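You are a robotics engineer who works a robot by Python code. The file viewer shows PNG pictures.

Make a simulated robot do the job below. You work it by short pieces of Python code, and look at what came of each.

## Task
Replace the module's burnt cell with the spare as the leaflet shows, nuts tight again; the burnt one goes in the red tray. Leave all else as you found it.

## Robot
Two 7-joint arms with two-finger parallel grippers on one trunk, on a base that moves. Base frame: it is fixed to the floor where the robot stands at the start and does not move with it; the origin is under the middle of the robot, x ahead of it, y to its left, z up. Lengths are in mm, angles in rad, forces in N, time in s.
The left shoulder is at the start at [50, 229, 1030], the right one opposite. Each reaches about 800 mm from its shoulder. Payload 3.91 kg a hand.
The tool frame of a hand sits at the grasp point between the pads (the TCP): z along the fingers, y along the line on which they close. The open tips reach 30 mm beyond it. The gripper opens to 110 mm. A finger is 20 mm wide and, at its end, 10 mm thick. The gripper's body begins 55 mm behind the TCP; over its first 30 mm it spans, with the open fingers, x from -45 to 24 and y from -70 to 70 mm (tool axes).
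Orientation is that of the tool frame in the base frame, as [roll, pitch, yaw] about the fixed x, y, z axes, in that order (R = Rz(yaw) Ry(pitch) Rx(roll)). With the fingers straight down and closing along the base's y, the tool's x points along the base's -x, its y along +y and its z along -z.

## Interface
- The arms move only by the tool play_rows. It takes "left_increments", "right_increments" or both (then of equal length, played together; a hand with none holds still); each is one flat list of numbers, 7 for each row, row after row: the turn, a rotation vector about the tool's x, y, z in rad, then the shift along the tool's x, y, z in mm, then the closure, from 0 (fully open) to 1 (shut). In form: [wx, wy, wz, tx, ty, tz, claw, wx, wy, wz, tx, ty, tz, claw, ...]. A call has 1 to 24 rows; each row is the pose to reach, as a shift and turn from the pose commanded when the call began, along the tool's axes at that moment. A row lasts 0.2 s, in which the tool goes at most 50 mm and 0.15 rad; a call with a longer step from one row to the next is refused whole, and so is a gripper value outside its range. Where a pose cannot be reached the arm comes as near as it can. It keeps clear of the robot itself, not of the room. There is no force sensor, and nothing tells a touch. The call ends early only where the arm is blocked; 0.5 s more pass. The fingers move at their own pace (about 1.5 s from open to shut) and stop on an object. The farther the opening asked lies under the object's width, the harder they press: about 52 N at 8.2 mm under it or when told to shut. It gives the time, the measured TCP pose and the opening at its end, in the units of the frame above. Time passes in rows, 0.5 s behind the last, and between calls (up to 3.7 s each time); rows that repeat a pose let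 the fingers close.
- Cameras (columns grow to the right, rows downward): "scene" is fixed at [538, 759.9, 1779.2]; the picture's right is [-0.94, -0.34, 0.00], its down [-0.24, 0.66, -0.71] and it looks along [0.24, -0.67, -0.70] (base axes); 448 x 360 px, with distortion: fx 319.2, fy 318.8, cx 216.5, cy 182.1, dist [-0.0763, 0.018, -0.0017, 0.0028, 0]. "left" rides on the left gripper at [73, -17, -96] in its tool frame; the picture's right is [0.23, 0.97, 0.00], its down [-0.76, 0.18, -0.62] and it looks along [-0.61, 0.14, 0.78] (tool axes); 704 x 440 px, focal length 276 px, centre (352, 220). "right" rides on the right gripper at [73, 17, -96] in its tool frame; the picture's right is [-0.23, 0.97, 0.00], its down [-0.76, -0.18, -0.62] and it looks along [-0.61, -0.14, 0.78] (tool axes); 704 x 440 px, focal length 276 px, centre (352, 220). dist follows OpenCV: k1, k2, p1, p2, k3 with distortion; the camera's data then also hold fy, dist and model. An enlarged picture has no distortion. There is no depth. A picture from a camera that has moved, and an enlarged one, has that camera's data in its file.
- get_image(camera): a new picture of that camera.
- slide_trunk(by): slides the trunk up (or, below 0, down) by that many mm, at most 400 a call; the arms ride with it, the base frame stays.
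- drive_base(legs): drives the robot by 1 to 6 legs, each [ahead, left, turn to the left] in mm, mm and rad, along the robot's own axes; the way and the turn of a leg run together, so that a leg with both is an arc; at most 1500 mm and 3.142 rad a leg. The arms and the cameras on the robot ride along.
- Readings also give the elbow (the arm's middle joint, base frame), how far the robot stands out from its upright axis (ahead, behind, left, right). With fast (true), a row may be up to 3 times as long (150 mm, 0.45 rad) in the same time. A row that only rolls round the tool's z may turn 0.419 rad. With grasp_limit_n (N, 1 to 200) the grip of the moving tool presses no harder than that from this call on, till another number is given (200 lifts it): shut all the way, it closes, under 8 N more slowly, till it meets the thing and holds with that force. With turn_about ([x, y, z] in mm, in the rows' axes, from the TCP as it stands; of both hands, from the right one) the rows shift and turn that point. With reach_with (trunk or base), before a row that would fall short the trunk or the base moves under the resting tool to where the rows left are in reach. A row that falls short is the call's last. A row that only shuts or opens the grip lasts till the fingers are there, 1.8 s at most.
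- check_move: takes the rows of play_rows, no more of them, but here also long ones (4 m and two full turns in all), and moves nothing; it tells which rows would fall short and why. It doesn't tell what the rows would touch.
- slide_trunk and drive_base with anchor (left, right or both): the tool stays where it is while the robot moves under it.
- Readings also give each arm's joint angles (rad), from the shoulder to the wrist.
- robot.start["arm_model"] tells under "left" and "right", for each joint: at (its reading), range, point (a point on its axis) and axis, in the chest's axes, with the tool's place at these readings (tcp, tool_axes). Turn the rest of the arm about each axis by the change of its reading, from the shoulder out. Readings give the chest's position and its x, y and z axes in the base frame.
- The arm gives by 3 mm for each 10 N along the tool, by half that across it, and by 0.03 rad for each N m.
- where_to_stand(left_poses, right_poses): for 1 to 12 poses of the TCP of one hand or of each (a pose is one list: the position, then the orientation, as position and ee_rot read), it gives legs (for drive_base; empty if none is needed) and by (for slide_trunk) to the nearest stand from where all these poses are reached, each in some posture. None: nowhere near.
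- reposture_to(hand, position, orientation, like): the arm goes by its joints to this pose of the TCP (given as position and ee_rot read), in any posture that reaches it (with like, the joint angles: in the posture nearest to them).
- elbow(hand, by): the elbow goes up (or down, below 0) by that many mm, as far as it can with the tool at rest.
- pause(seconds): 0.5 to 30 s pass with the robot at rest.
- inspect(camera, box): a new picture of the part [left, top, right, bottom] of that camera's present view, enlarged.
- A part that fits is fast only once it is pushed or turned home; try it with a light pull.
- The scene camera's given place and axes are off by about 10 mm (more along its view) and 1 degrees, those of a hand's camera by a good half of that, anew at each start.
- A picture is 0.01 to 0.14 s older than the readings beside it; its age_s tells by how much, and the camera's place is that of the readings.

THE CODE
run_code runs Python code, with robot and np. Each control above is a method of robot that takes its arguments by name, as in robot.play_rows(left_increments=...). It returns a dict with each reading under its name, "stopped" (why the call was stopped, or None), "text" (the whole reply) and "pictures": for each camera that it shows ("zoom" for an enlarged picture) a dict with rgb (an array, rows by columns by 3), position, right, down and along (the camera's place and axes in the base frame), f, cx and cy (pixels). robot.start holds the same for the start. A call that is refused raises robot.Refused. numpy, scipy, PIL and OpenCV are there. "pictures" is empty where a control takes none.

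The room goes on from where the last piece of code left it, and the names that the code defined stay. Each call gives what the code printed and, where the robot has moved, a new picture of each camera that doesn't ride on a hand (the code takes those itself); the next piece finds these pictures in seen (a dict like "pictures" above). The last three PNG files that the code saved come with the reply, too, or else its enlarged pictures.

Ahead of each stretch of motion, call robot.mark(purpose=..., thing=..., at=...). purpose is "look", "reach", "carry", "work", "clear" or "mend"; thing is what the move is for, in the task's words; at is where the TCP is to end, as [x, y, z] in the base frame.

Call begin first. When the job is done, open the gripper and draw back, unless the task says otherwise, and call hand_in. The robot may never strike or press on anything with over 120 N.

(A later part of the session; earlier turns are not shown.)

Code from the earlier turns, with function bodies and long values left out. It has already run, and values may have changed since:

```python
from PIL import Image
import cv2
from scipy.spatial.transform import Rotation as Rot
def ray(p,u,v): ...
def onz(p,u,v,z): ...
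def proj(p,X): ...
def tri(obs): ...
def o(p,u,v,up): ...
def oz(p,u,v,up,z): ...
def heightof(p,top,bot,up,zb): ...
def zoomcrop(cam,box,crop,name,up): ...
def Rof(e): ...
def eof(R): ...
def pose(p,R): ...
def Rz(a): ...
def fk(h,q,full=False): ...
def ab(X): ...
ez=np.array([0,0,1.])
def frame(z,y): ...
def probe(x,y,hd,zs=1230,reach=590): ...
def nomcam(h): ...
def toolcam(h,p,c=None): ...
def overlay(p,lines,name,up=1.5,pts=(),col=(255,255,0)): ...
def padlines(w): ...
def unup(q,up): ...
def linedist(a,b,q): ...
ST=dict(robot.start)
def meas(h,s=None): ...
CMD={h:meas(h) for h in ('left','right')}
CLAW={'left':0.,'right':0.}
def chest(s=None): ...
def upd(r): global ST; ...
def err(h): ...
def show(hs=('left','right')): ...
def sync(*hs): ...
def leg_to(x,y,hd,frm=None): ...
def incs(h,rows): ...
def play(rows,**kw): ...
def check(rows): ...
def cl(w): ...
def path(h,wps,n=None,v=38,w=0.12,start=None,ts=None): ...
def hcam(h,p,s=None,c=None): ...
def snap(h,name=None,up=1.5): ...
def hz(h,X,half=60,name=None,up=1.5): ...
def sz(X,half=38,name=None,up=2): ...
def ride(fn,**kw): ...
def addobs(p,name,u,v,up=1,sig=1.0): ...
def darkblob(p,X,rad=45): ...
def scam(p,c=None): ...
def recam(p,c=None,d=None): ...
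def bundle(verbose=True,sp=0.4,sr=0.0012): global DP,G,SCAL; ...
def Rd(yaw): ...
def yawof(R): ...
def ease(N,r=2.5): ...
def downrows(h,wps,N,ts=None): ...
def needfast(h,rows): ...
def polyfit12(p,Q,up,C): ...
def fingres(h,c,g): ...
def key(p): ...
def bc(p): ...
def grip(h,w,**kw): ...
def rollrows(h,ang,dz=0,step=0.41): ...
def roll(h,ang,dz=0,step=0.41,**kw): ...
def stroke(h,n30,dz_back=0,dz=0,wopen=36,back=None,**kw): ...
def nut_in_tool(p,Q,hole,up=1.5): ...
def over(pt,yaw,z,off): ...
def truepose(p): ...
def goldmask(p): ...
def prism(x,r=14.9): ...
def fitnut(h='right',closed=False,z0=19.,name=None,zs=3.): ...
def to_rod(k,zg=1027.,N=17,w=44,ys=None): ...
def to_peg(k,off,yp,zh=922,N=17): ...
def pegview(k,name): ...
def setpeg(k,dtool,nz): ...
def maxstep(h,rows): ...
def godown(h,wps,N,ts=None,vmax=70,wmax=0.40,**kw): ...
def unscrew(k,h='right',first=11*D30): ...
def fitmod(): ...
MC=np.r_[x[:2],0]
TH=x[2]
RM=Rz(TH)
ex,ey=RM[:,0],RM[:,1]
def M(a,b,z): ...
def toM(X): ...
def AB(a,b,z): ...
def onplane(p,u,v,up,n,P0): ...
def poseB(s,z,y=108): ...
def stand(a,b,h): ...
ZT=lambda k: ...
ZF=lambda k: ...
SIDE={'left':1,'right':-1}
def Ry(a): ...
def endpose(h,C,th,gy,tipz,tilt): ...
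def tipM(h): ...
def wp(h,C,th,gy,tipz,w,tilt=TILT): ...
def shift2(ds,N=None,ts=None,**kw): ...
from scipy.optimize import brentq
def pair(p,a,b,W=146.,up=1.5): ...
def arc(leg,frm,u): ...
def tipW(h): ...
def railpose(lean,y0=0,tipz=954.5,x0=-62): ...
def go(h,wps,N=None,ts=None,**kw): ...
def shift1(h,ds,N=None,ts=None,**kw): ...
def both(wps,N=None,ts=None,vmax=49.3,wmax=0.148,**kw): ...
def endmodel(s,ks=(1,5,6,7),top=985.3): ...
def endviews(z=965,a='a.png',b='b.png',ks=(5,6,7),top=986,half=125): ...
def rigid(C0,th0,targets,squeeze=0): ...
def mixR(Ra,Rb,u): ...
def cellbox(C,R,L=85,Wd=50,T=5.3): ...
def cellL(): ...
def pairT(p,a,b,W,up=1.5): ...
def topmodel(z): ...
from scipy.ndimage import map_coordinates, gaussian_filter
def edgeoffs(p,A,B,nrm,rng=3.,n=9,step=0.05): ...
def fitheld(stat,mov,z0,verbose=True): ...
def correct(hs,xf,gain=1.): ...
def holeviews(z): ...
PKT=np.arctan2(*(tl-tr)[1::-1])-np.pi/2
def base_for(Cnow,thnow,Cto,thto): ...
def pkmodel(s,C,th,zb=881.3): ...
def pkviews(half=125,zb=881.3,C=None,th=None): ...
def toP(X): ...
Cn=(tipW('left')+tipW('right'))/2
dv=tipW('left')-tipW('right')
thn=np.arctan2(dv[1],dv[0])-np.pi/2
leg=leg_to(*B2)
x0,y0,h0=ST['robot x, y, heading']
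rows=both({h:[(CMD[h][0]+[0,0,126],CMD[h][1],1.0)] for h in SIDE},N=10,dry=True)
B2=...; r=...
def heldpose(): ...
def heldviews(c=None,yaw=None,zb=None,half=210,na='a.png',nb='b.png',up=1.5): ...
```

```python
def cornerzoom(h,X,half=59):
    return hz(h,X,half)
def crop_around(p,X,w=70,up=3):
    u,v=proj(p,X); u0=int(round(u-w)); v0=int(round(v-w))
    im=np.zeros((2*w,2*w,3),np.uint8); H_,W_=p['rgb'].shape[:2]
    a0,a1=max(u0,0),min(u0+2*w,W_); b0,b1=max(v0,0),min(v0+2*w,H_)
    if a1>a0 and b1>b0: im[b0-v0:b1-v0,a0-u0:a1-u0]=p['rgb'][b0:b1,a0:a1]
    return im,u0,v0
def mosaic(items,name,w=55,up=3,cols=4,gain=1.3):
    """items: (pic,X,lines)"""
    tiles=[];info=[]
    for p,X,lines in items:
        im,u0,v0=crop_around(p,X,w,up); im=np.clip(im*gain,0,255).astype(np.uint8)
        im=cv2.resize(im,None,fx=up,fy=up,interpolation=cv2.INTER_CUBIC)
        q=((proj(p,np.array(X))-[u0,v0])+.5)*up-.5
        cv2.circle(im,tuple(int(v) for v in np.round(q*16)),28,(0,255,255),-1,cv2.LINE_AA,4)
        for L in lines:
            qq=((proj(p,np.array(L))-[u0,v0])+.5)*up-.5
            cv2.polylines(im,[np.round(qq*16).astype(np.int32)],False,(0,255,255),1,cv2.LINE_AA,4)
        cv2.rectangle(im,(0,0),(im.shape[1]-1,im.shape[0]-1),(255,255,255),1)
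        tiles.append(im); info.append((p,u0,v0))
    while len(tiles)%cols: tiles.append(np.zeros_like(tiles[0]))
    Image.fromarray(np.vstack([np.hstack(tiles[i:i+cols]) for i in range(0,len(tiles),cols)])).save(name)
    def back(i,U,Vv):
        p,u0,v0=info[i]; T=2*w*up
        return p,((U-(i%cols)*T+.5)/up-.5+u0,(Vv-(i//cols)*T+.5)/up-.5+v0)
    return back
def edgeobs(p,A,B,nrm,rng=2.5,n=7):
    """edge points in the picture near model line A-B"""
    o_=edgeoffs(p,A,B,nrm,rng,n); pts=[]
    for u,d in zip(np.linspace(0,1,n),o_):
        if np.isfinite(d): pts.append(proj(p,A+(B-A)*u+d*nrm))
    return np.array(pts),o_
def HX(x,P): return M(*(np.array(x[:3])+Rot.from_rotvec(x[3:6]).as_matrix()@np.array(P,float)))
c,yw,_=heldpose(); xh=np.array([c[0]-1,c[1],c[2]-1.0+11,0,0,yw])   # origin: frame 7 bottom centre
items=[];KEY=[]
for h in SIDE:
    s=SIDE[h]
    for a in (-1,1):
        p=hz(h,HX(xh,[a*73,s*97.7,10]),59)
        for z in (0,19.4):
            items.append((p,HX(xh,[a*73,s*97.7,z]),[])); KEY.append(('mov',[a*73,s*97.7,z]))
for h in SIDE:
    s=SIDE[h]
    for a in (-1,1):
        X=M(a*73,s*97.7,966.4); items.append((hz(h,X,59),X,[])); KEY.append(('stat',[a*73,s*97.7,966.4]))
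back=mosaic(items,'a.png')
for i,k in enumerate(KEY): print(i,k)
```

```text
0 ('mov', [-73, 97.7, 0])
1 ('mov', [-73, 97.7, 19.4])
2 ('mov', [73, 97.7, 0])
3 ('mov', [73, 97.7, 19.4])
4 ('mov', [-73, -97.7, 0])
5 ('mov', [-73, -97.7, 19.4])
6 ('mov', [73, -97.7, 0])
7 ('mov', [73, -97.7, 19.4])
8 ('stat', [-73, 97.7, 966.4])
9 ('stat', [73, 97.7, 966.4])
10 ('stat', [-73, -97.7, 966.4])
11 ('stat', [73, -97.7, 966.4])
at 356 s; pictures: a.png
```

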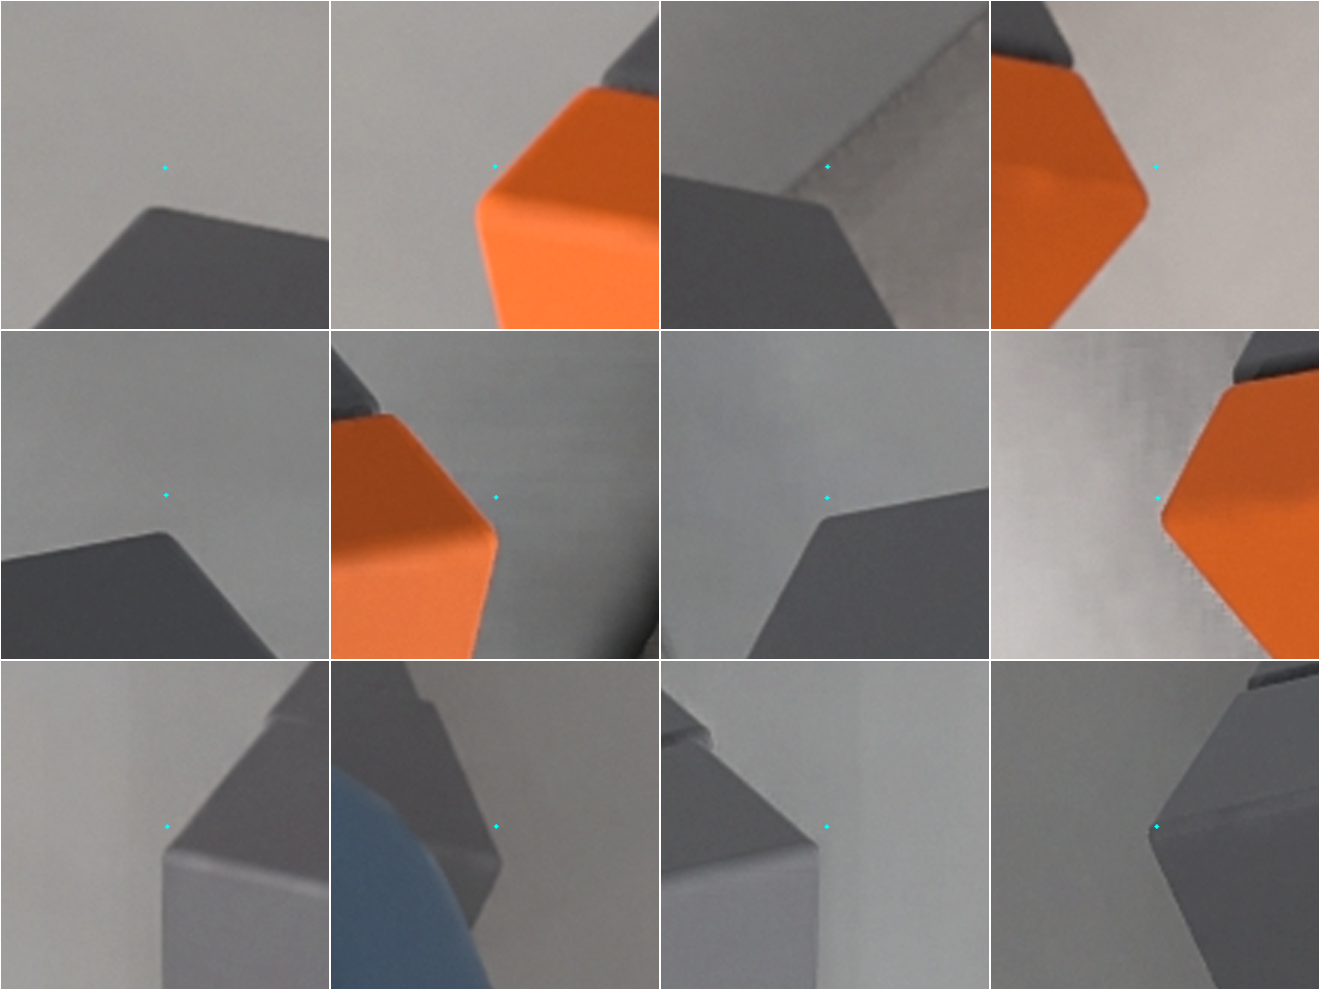

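```python
def fitpicks(back,KEY,picks,z0,sig=1.5):
    stat=[];mov=[]
    for i,pk in picks.items():
        p,uv=back(i,*pk); (stat if KEY[i][0]=='stat' else mov).append((p,KEY[i][1],uv,1,sig))
    return fitheld(stat,mov,z0)
picks={0:(151,203),1:(474,207),2:(828,204),3:(1152,203),4:(168,529),5:(499,539),6:(822,518),7:(1158,517),8:(162,851),9:(503,863),10:(820,848),11:(1147,833)}
xf=fitpicks(back,KEY,picks,xh[2]); print(xh,xf)
for i,j in ((0,2),(1,3),(4,6),(5,7),(8,9),(10,11)):
    pa,ua=back(i,*picks[i]); pb,ub=back(j,*picks[j]); zc=pa['position'][2]
    z=brentq(lambda z:np.linalg.norm(onz(pa,*ua,z)-onz(pb,*ub,z))-146,zc-500,zc-20)
    print(i,j,toM(onz(pa,*ua,z)),toM(onz(pb,*ub,z)))
```

```text
pos [   3.1   16.  1048.3] +- [0.2 0.2 0.2] mrad [-3.4  1.6  5. ] +- [2.2 1.8 0.9] cost 12.811701694888841 20
cam corr [-0.2  0.7 -1.3] [0.1 0.7 1.4] [-0.3 -0.3 -0.3] [0.2 0.2 2.2]
[[0.4, 0.7], [-0.4, -1.0], [-0.1, -0.6], [0.5, 0.6], [-0.4, -0.0], [0.3, -0.2], [-0.8, -0.5], [0.7, 0.6], [0.2, -0.0], [-0.3, -0.1], [0.6, -0.6], [-0.6, 0.5]]
[   3.4   15.9 1048.5    0.     0.     0. ] [   3.1   16.  1048.3   -0.     0.     0. ]
0 2 [ -70.1  112.7 1049.4] [  75.9  113.3 1049.4]
1 3 [ -70.2  112.6 1068.6] [  75.8  113.4 1068.6]
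4 6 [ -69.1  -81.5 1049. ] [  76.9  -81.2 1049. ]
5 7 [ -69.2  -81.3 1068.3] [  76.8  -81.2 1068.3]
8 9 [-72.7  97.4 968. ] [ 73.3  96.8 968. ]
10 11 [-72.7 -97.1 966.8] [ 73.3 -97.6 966.8]
at 356 s; pictures: none, as the robot has not moved
```

```python
def cmdtips(): return {h:toM(CMD[h][0]+30*CMD[h][1][:,2]) for h in SIDE}
def tpose(T):
    c=(T['left']+T['right'])/2; d=T['left']-T['right']; return np.r_[c,np.arctan2(-d[0],d[1]),d[2]/np.linalg.norm(d),np.linalg.norm(d)]
mt=tpose({h:tipM(h) for h in SIDE}); ct=tpose(cmdtips()); print(mt,ct)
OFF=np.array([xf[0]-mt[0],xf[1]-mt[1],xf[2]-mt[2],xf[5]-mt[3]]); print('frame minus tips',OFF, OFF[3]*1000)
def framenow():
    m=tpose({h:tipM(h) for h in SIDE}); return np.r_[m[:4]+OFF,m[4]]
xc=np.array([ct[0]+OFF[0],ct[1]+OFF[1],ct[2]+OFF[2],0,0,ct[3]+OFF[3]])
T=correct(SIDE,xc); dz=1016.3-xc[2]
W={h:[(T[h][0]+[0,0,dz*0.45],T[h][1],1.0),(T[h][0]+[0,0,dz],T[h][1],1.0)] for h in SIDE}
robot.mark(purpose='carry',thing='packet of upper cells, frame and pad',at=[float(v) for v in W['right'][-1][0]])
r=both(W,N=9,ts=[1.3,1]); show(); f_=framenow(); print(f_[:3],f_[3:]*1000)
V=heldviews(up=2)
```

```text
[   4.4   15.9 1038.5    0.     0.   217.2] [   4.    15.2 1038.9    0.     0.   218.4]
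frame minus tips [-1.2  0.1  9.9  0. ] 0.10745402680780933
left [ 842.2 -219.  1035.2] [3.14, 0.0, 1.444] open 45.5 err [-0.1  0.8 -2.4] mrad [-0.5 -3.6 -3.5] q [1.53, -0.07, -1.44, 0.7, -1.7, 1.62, 2.48]
right [ 814.5 -434.2 1034.9] [-3.141, -0.004, -1.698] open 45.9 err [-1.6  2.5 -0.3] mrad [-5.9  1.2 -3.9] q [1.54, 0.42, -1.48, 0.88, -1.65, 1.61, 1.89]
t 358.5 base [277.3, -59.0, -0.273] chest [277.9, -56.4, 1221.3]
[  -1.     1.4 1014.9] [-8.5  1.4]
at 359 s; pictures: scene, a.png, b.png
```

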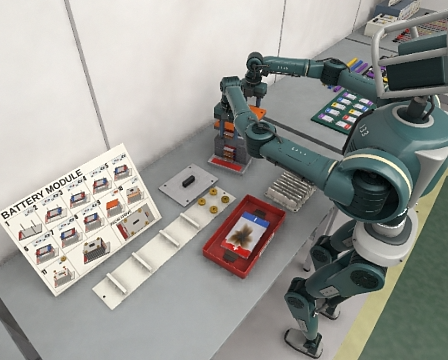

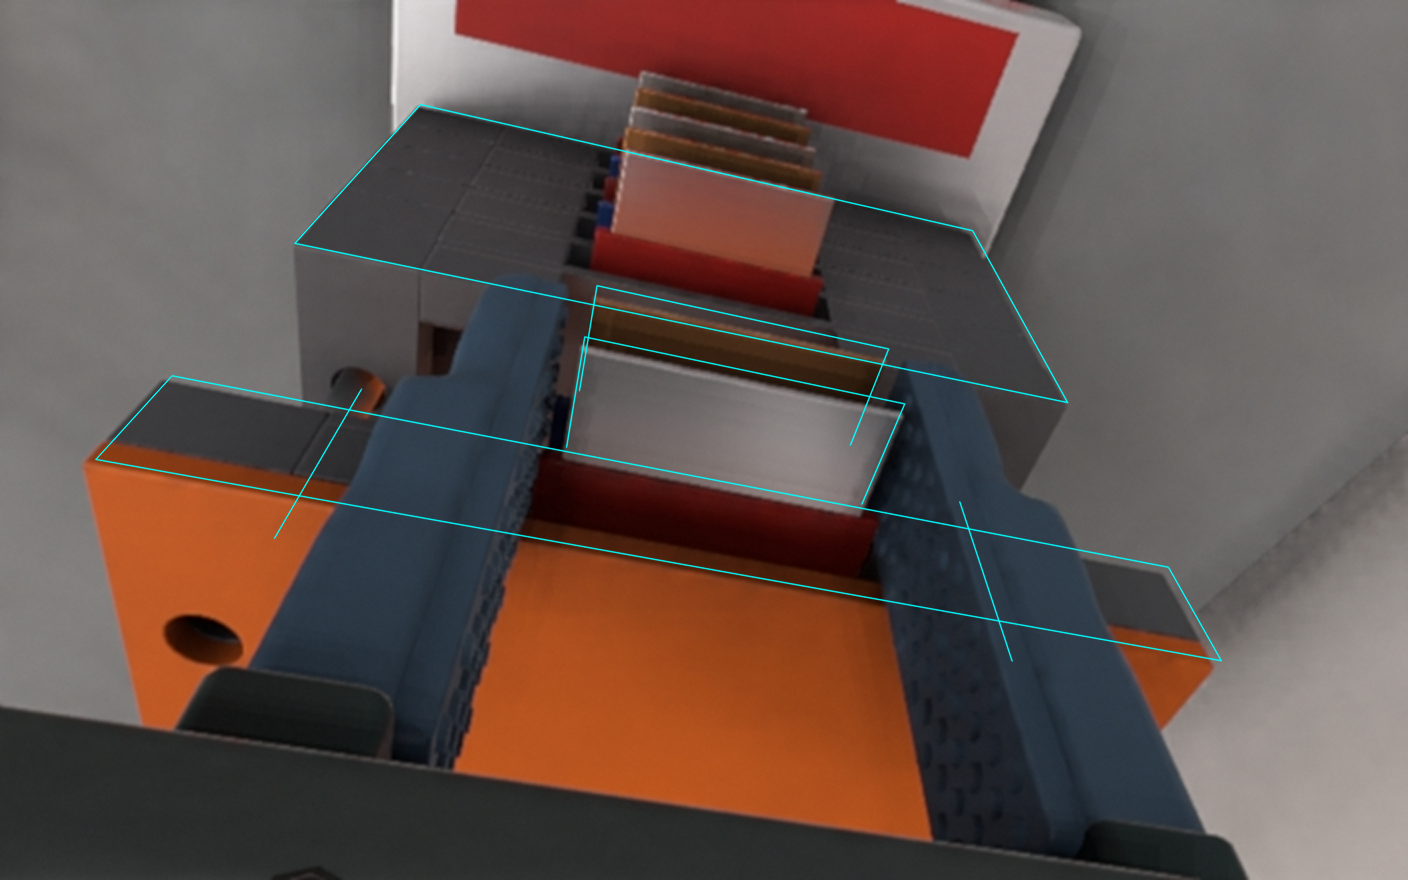

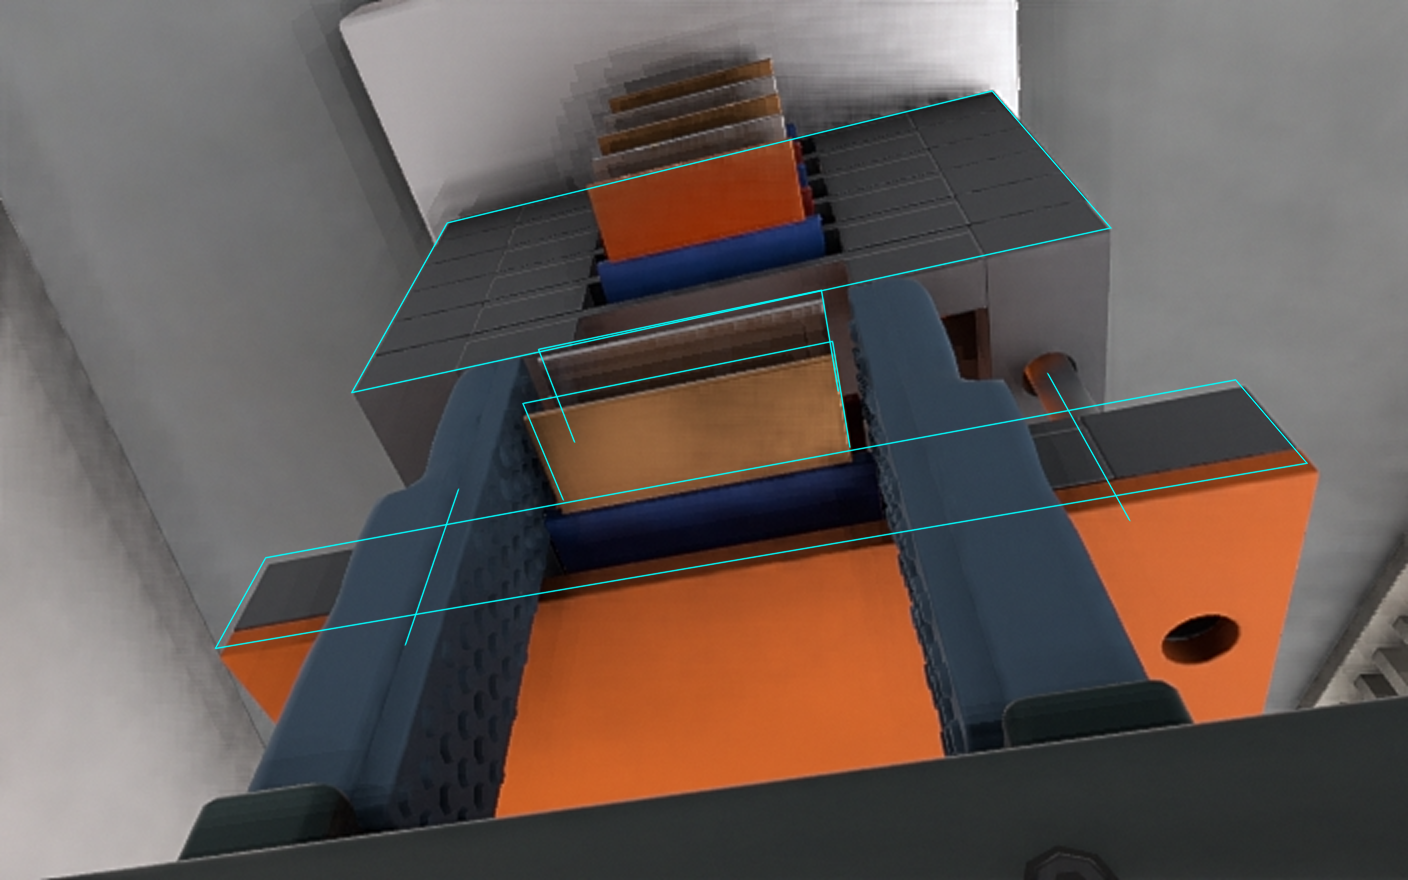

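```python
def edgeline(p,A,B,rng=22,n=8):
    g=p.get('_g')
    if g is None: g=p['_g']=gaussian_filter(p['rgb'].astype(float),(1.2,1.2,0))
    a,b=proj(p,A),proj(p,B); t=(b-a)/np.linalg.norm(b-a); nr=np.array([-t[1],t[0]]); d=np.arange(-rng,rng+.01,.25); prof=0
    for u in np.linspace(0,1,n):
        q=a+(b-a)*u+np.outer(d,nr)
        prof=prof+np.stack([map_coordinates(g[...,c],[q[:,1],q[:,0]],order=1,mode='nearest') for c in range(3)],1)
    gr=gaussian_filter(np.linalg.norm(np.gradient(prof,axis=0),axis=1),2)
    return (a+b)/2+nr*d[np.argmax(gr)],t
def autocorner(p,X,d1,l1,d2,l2,rng=20):
    sh=np.zeros(2); q=p
    for it in range(3):
        (a,t),(b,s)=edgeline(q,X+d1*l1[0],X+d1*l1[1],rng if it==0 else 8),edgeline(q,X+d2*l2[0],X+d2*l2[1],rng if it==0 else 8)
        k=np.linalg.solve(np.c_[t,-s],b-a); uv=a+t*k[0]; sh=uv-proj(p,X)
        q=dict(p,cx=p['cx']+sh[0],cy=p['cy']+sh[1])
    return uv
def measure_packet(xh,name='a.png',zs=(0,19.4),zst=966.4,stack=True):
    items=[];stat=[];mov=[];res={}
    Rh=RM@Rot.from_rotvec(xh[3:6]).as_matrix()
    for h in SIDE:
        s=SIDE[h]
        for a in (-1,1):
            p=hz(h,HX(xh,[a*73,s*97.7,10]),59)
            for z in zs:
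                X=HX(xh,[a*73,s*97.7,z])
                uv=autocorner(p,X,Rh[:,2],(2,8),-a*Rh[:,0],(2,8)) if z==0 else autocorner(p,X,-Rh[:,2],(1,3.8),-s*Rh[:,1],(2,7))
                mov.append((p,[a*73,s*97.7,z],uv,1,1.5)); items.append((p,X,[[onz(p,*uv,X[2])+d_ for d_ in (ex,-ex)],[onz(p,*uv,X[2])+d_ for d_ in (ey,-ey)]])); res[h,a,z]=(p,uv)
    if stack:
      for h in SIDE:
        s=SIDE[h]
        for a in (-1,1):
            X=M(a*73,s*97.7,zst); p=hz(h,X,59); uv=autocorner(p,X,-ez,(2,11),-s*ey,(2,8))
            stat.append((p,[a*73,s*97.7,zst],uv,1,1.5)); items.append((p,X,[[onz(p,*uv,X[2])+d_ for d_ in (ex,-ex)],[onz(p,*uv,X[2])+d_ for d_ in (ey,-ey)]])); res[h,a,'s']=(p,uv)
    mosaic(items,name)
    for h in SIDE:
        for z in list(zs)+(['s'] if stack else []):
            (pa,ua),(pb,ub)=res[h,-1,z],res[h,1,z]; zc=pa['position'][2]
            zz=brentq(lambda z:np.linalg.norm(onz(pa,*ua,z)-onz(pb,*ub,z))-146,zc-500,zc-20)
            print(h,z,toM(onz(pa,*ua,zz)),toM(onz(pb,*ub,zz)))
    return fitheld(stat,mov,xh[2])
f_=framenow(); xf=measure_packet(np.array([f_[0],f_[1],f_[2],0,0,f_[3]]))
```

```text
left 0 [ -72.7   99.3 1015.7] [  73.3   97.6 1015.7]
left 19.4 [ -72.9   99.4 1035. ] [  73.1   97.7 1035. ]
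left s [-72.9  97.6 967.2] [ 73.1  97.1 967.2]
right 0 [ -74.4  -95.1 1015.9] [  71.6  -96.3 1015.9]
right 19.4 [ -74.5  -95.1 1035.3] [  71.5  -96.3 1035.3]
right s [-73.2 -96.8 966.4] [ 72.8 -97.2 966.4]
pos [  -0.6    1.2 1015.5] +- [0.1 0.1 0.2] mrad [-4.4 -2.1 -7.6] +- [1.7 1.6 0.8] cost 8.405216124731373 20
cam corr [ 0.1  0.4 -0.6] [-0.1  1.3  1.5] [ 0.1 -0.8  0. ] [ 0.  -0.9  1.5]
[[0.2, 0.6], [-0.4, -0.4], [-0.3, -0.1], [0.1, 0.4], [-0.4, -0.3], [0.3, 0.1], [-0.5, -0.6], [0.7, 0.5], [0.6, -0.5], [-0.4, 0.1], [0.4, -0.3], [-0.5, 0.4]]
at 359 s; pictures: a.png
```

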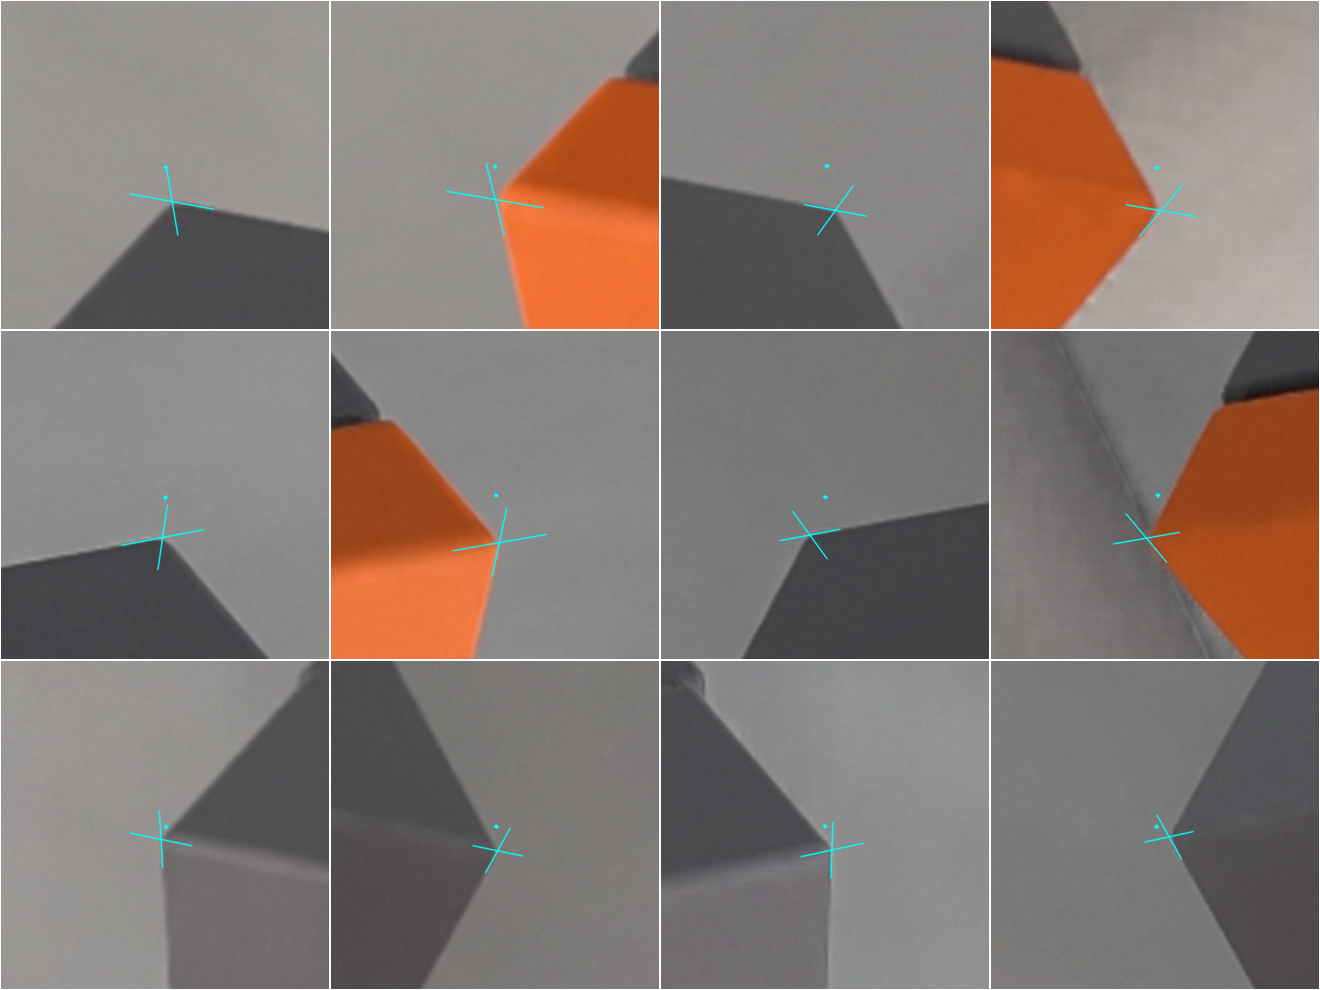

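```python
def nudge(dx,dy,dyaw,dz,N=5,lead=0.35,**kw):
    T=correct(SIDE,np.array([0,0,1000,0,0,-dyaw])); sh=ex*dx+ey*dy
    W={h:[(T[h][0]+sh+ez*dz*lead,T[h][1],CLAW[h]),(T[h][0]+sh+ez*dz,T[h][1],CLAW[h])] for h in SIDE}
    r=both(W,N=N,ts=[1,1.2],**kw); print(r['stopped']); show(); f_=framenow(); print('frame by readings',f_[:3],f_[3:]*1000)
    return r
robot.mark(purpose='carry',thing='packet of upper cells, frame and pad',at=[float(v) for v in M(0,-109,1026)])
r=nudge(0.5,-0.8,0.006,-9,N=6)
f_=framenow(); xf=measure_packet(np.array([f_[0],f_[1],f_[2],0,0,f_[3]]))
```

```text
None
left [ 843.1 -219.4 1025.4] [3.141, -0.003, 1.445] open 45.5 err [ 1.1  1.2 -3.2] mrad [ 2.6 -2.9 -8.5] q [1.52, -0.08, -1.45, 0.68, -1.7, 1.61, 2.47]
right [ 816.1 -435.6 1026.2] [3.141, -0.002, -1.697] open 45.9 err [-1.1  2.  -0. ] mrad [-3.8  2.1 -8.9] q [1.52, 0.41, -1.48, 0.86, -1.66, 1.6, 1.88]
t 359.9 base [277.3, -59.0, -0.273] chest [277.8, -56.3, 1221.3]
frame by readings [   0.3    0.8 1005.7] [-4.7 -3.7]
left 0 [ -72.    98.9 1005.9] [  74.    97.6 1005.9]
left 19.4 [ -72.1   98.9 1025.2] [  73.8   97.6 1025.2]
left s [-72.9  98.5 965.9] [ 73.1  97.9 965.9]
right 0 [ -72.7  -96.4 1007.3] [  73.3  -97.5 1007.3]
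right 19.4 [ -72.8  -96.4 1026.6] [  73.2  -97.4 1026.6]
right s [-72.9 -96.9 966.7] [ 73.1 -97.4 966.7]
pos [   0.4    0.1 1006.7] +- [0.1 0.1 0.1] mrad [-3.  -1.  -4.6] +- [1.6 1.6 0.8] cost 9.8316995572166 20
cam corr [ 0.1 -0.4  0.6] [-0.6  1.7  2.1] [-0.3 -0.6 -0.3] [-0.  -0.9  2.3]
[[-0.1, 0.7], [-0.3, -0.2], [-0.4, -0.1], [0.3, 0.4], [-0.3, -0.2], [0.2, 0.0], [-0.4, -0.6], [0.7, 0.4], [0.5, -0.7], [-0.3, 0.2], [0.6, -0.3], [-0.6, 0.4]]
at 360 s; pictures: scene, a.png
```

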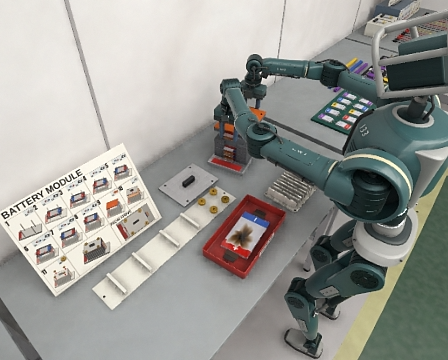

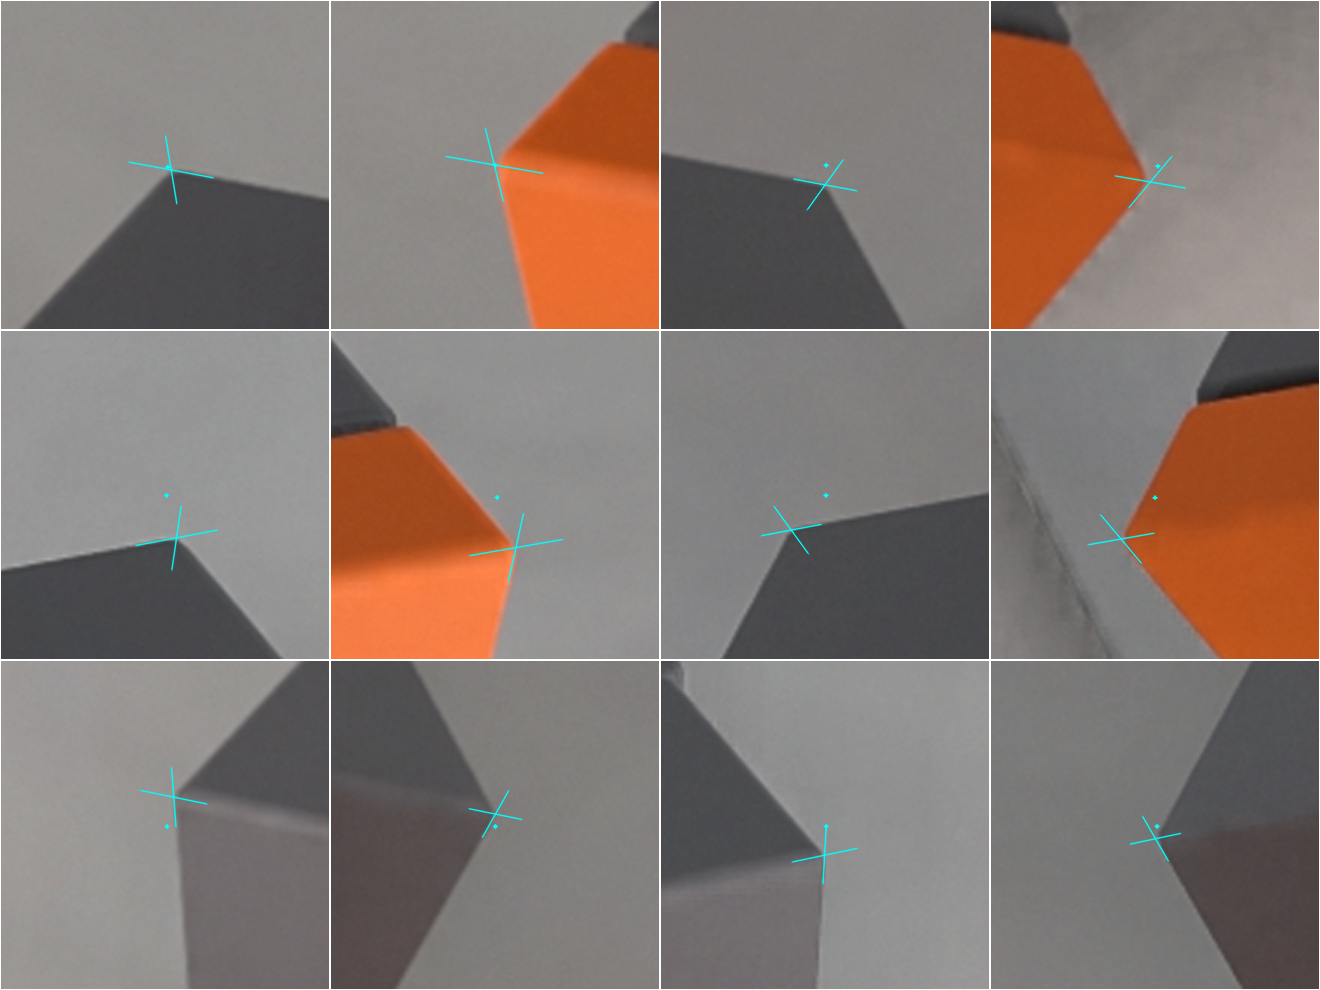

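```python
robot.mark(purpose='carry',thing='packet of upper cells, frame and pad',at=[float(v) for v in M(0,-109,1011)])
r=nudge(-0.4,-0.1,0.005,-15,N=7,lead=0.3)
f_=framenow(); xf=measure_packet(np.array([f_[0],f_[1],f_[2]+0.7,0,0,f_[3]]))
V=heldviews(na='b.png',nb='c.png',up=1.5)
```

```text
None
left [ 842.1 -218.6 1012.5] [3.14, 0.002, 1.451] open 45.5 err [ 1.   2.  -1.1] mrad [-2.4 -3.3 -7.5] q [1.49, -0.08, -1.46, 0.69, -1.71, 1.58, 2.48]
right [ 816.5 -434.1 1015.3] [-3.141, -0.006, -1.691] open 45.9 err [-0.8  3.6  4.1] mrad [-7.9  1.4 -7.9] q [1.5, 0.41, -1.48, 0.86, -1.66, 1.58, 1.87]
t 361.6 base [277.4, -59.0, -0.273] chest [277.5, -55.9, 1221.5]
frame by readings [ -0.1   1.7 993.8] [  1.3 -12.9]
left 0 [-72.8  99.  993.1] [ 73.2  98.4 993.1]
left 19.4 [ -72.9   99.1 1012.4] [  73.1   98.5 1012.4]
left s [-73.   98.6 966.1] [ 73.   97.8 966.1]
right 0 [-72.4 -95.5 996.3] [ 73.6 -95.6 996.3]
right 19.4 [ -72.6  -95.4 1015.6] [  73.4  -95.5 1015.6]
right s [-73.1 -95.9 967.4] [ 72.9 -96.4 967.4]
pos [  0.3   0.6 994.4] +- [0.1 0.1 0.1] mrad [-9.6 -1.3  2. ] +- [1.5 1.6 0.8] cost 17.01828108793113 20
cam corr [ 0.1 -0.4  0.4] [-0.4  2.2  3. ] [-0.2 -1.5 -0.9] [-0.6 -1.   2.3]
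[[-0.1, 0.8], [-0.3, -0.5], [-0.4, -0.2], [0.2, 0.2], [-0.3, -0.1], [0.2, -0.0], [-0.4, -0.4], [0.7, 0.2], [0.7, -0.8], [-0.4, 0.2], [0.6, -0.5], [-0.5, 0.6]]
at 362 s; pictures: scene, a.png, b.png, c.png
```

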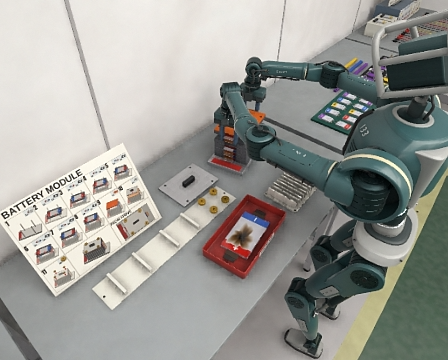

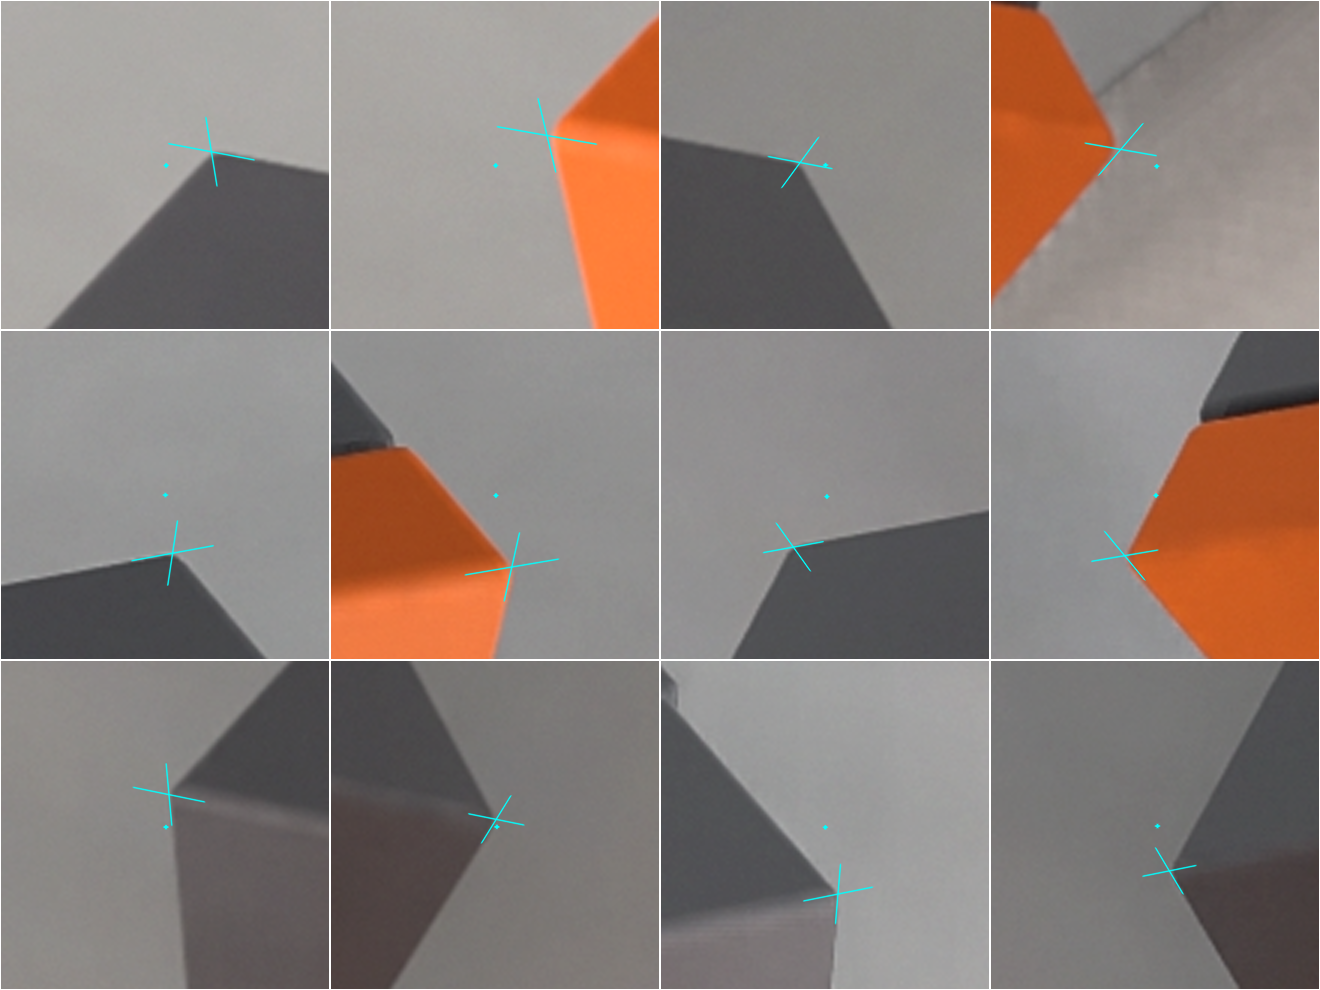

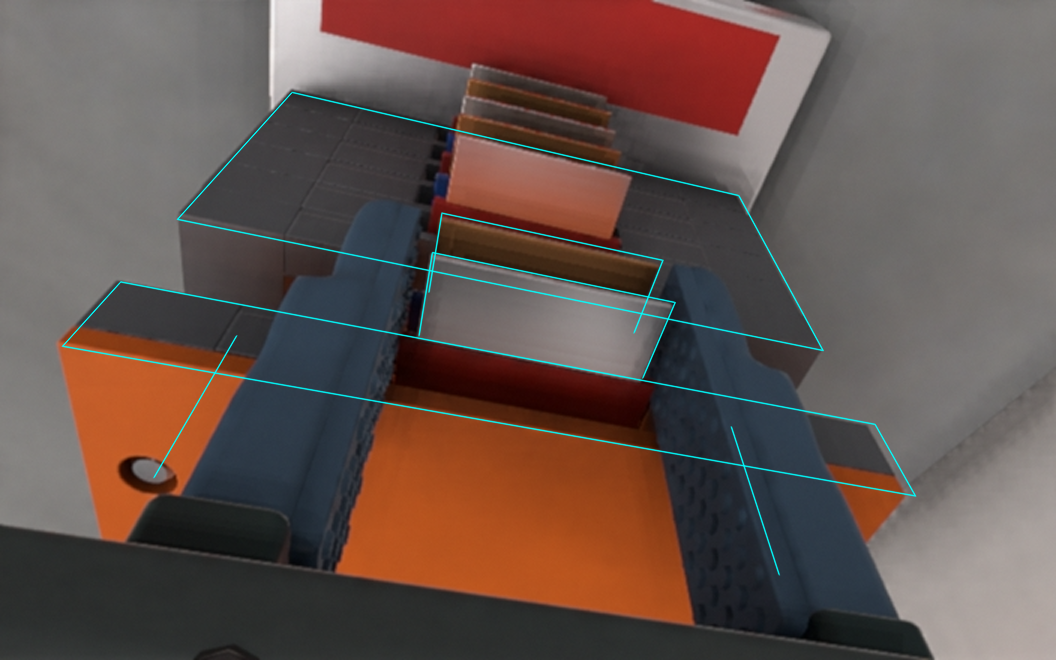

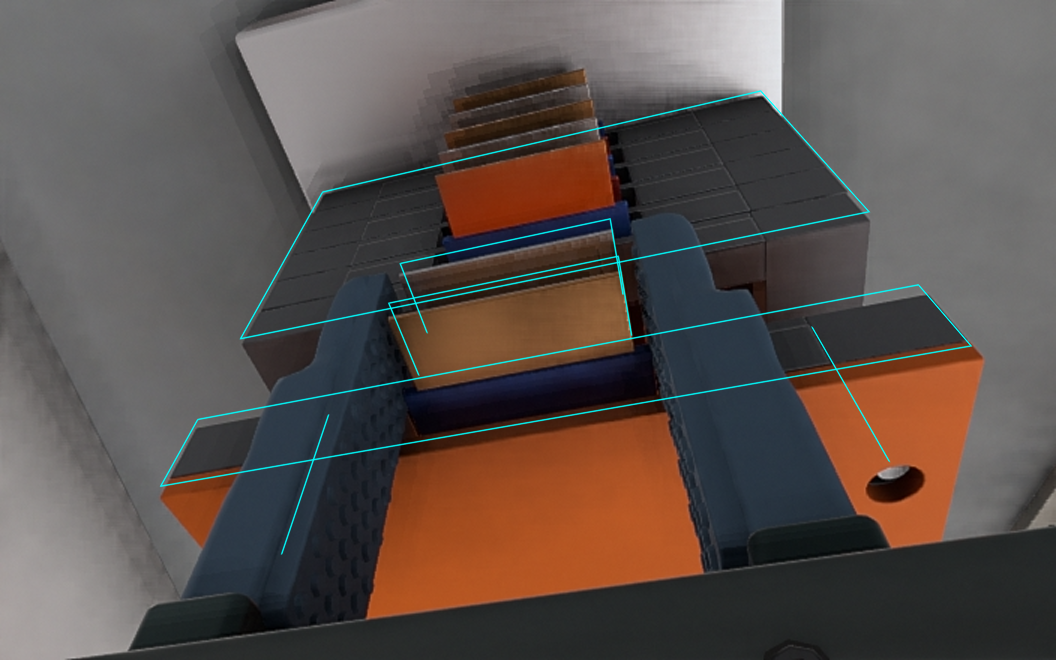

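```python
robot.mark(purpose='carry',thing='packet of upper cells, frame and pad',at=[float(v) for v in M(0,-110,1011)])
r=nudge(-0.2,-1.6,-0.002,0,N=3)
f_=framenow(); xf=measure_packet(np.array([f_[0],f_[1],f_[2]+0.7,f_[4],0,f_[3]]))
```

```text
None
left [ 840.7 -221.7 1009.8] [-3.138, -0.007, 1.451] open 45.5 err [-0.2  0.5 -3.8] mrad [ 7.1  0.8 -5.5] q [1.49, -0.09, -1.46, 0.67, -1.71, 1.59, 2.48]
right [ 814.9 -438.6 1009.2] [3.138, 0.004, -1.694] open 45.9 err [-1.8  0.6 -2. ] mrad [ 2.5  4.3 -8.9] q [1.5, 0.42, -1.48, 0.87, -1.66, 1.57, 1.87]
t 362.3 base [277.3, -59.0, -0.273] chest [277.5, -57.0, 1223.2]
frame by readings [ -1.2  -1.9 989.4] [1.3 2.7]
left 0 [-73.6  95.6 990.2] [ 72.4  95.7 990.2]
left 19.4 [ -73.8   95.5 1009.5] [  72.2   95.8 1009.5]
left s [-72.9  96.5 966.8] [ 73.1  96.2 966.8]
right 0 [-72.9 -99.6 990.2] [  73.1 -100.3  990.2]
right 19.4 [ -73.1  -99.5 1009.6] [  72.9 -100.3 1009.6]
right s [-72.4 -99.  965.8] [ 73.6 -99.5 965.8]
pos [ -0.6  -0.8 990.3] +- [0.1 0.1 0.1] mrad [-5.   2.8  0.6] +- [1.4 1.5 0.8] cost 19.30519617068161 20
cam corr [ 0.1  1.3 -0.3] [0.5 1.  0.8] [-0.4  1.6  0.6] [-0.  -0.5  2.7]
[[-0.1, 0.1], [-0.0, -0.5], [0.1, 0.0], [-0.0, 0.5], [-0.5, -0.1], [0.6, -0.0], [-1.0, -0.4], [1.0, 0.5], [0.8, -0.9], [-0.8, 0.4], [0.8, -0.4], [-0.4, 0.7]]
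at 362 s; pictures: scene, a.png
```

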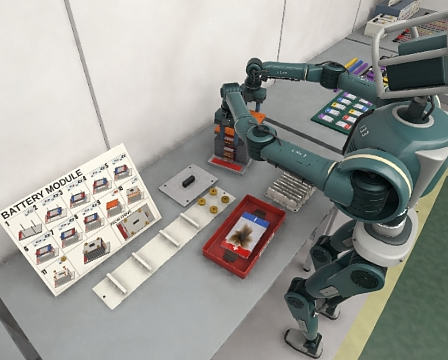

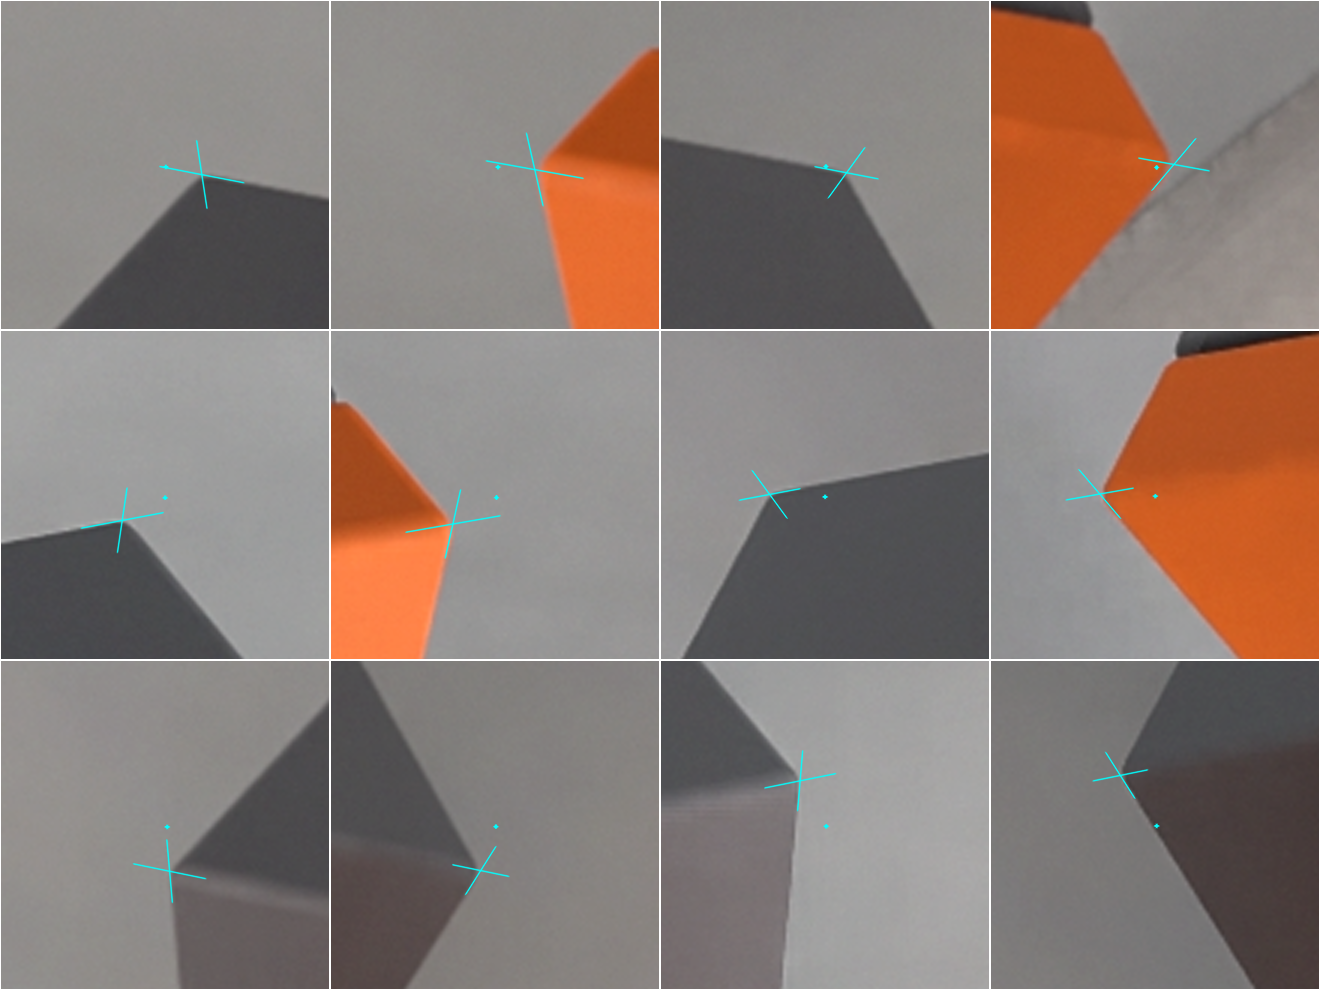

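```python
robot.mark(purpose='carry',thing='packet of upper cells, frame and pad',at=[float(v) for v in M(0,-109,999)])
r=nudge(0.1,0.4,0,-12,N=6)
f_=framenow(); xf=measure_packet(np.array([f_[0],f_[1],f_[2]+0.7,f_[4],0,f_[3]]),stack=False)
V=heldviews(na='b.png',nb='c.png',up=2)
```

```text
None
left [ 843.3 -220.   998.4] [3.141, -0.005, 1.452] open 45.5 err [ 2.3  1.8 -3.2] mrad [ 4.6 -3.2 -4.5] q [1.47, -0.09, -1.47, 0.66, -1.72, 1.57, 2.47]
right [ 816.4 -437.1 1000.1] [-3.141, 0.0, -1.693] open 45.9 err [-0.4  1.8  0.9] mrad [-1.9  0.7 -7.9] q [1.48, 0.41, -1.49, 0.85, -1.67, 1.55, 1.87]
t 364.1 base [277.3, -59.0, -0.273] chest [277.8, -54.9, 1223.0]
frame by readings [  0.7  -0.2 979.1] [-3.6 -7.8]
left 0 [-71.6  97.8 978.9] [ 74.4  97.4 978.9]
left 19.4 [-71.7  97.9 998.2] [ 74.3  97.6 998.2]
right 0 [-72.3 -98.3 981.2] [ 73.7 -98.6 981.2]
right 19.4 [ -72.3  -98.1 1000.5] [  73.7  -98.5 1000.5]
pos [  1.   -0.5 980. ] +- [0.5 0.5 0.5] mrad [-9.7 -0.4 -2.4] +- [3.5 2.3 1.9] cost 2.4588014591631033 12
cam corr [-0.2 -0.4  0.3] [-0.1 -0.  -0.3] [ 0.1  0.3 -0.2] [-0.3  0.1  0.1]
[[0.1, -0.0], [-0.1, -0.0], [-0.6, -0.2], [0.4, 0.3], [-0.2, -0.4], [0.0, 0.4], [0.4, -0.4], [-0.1, 0.4]]
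at 364 s; pictures: scene, a.png, b.png, c.png
```

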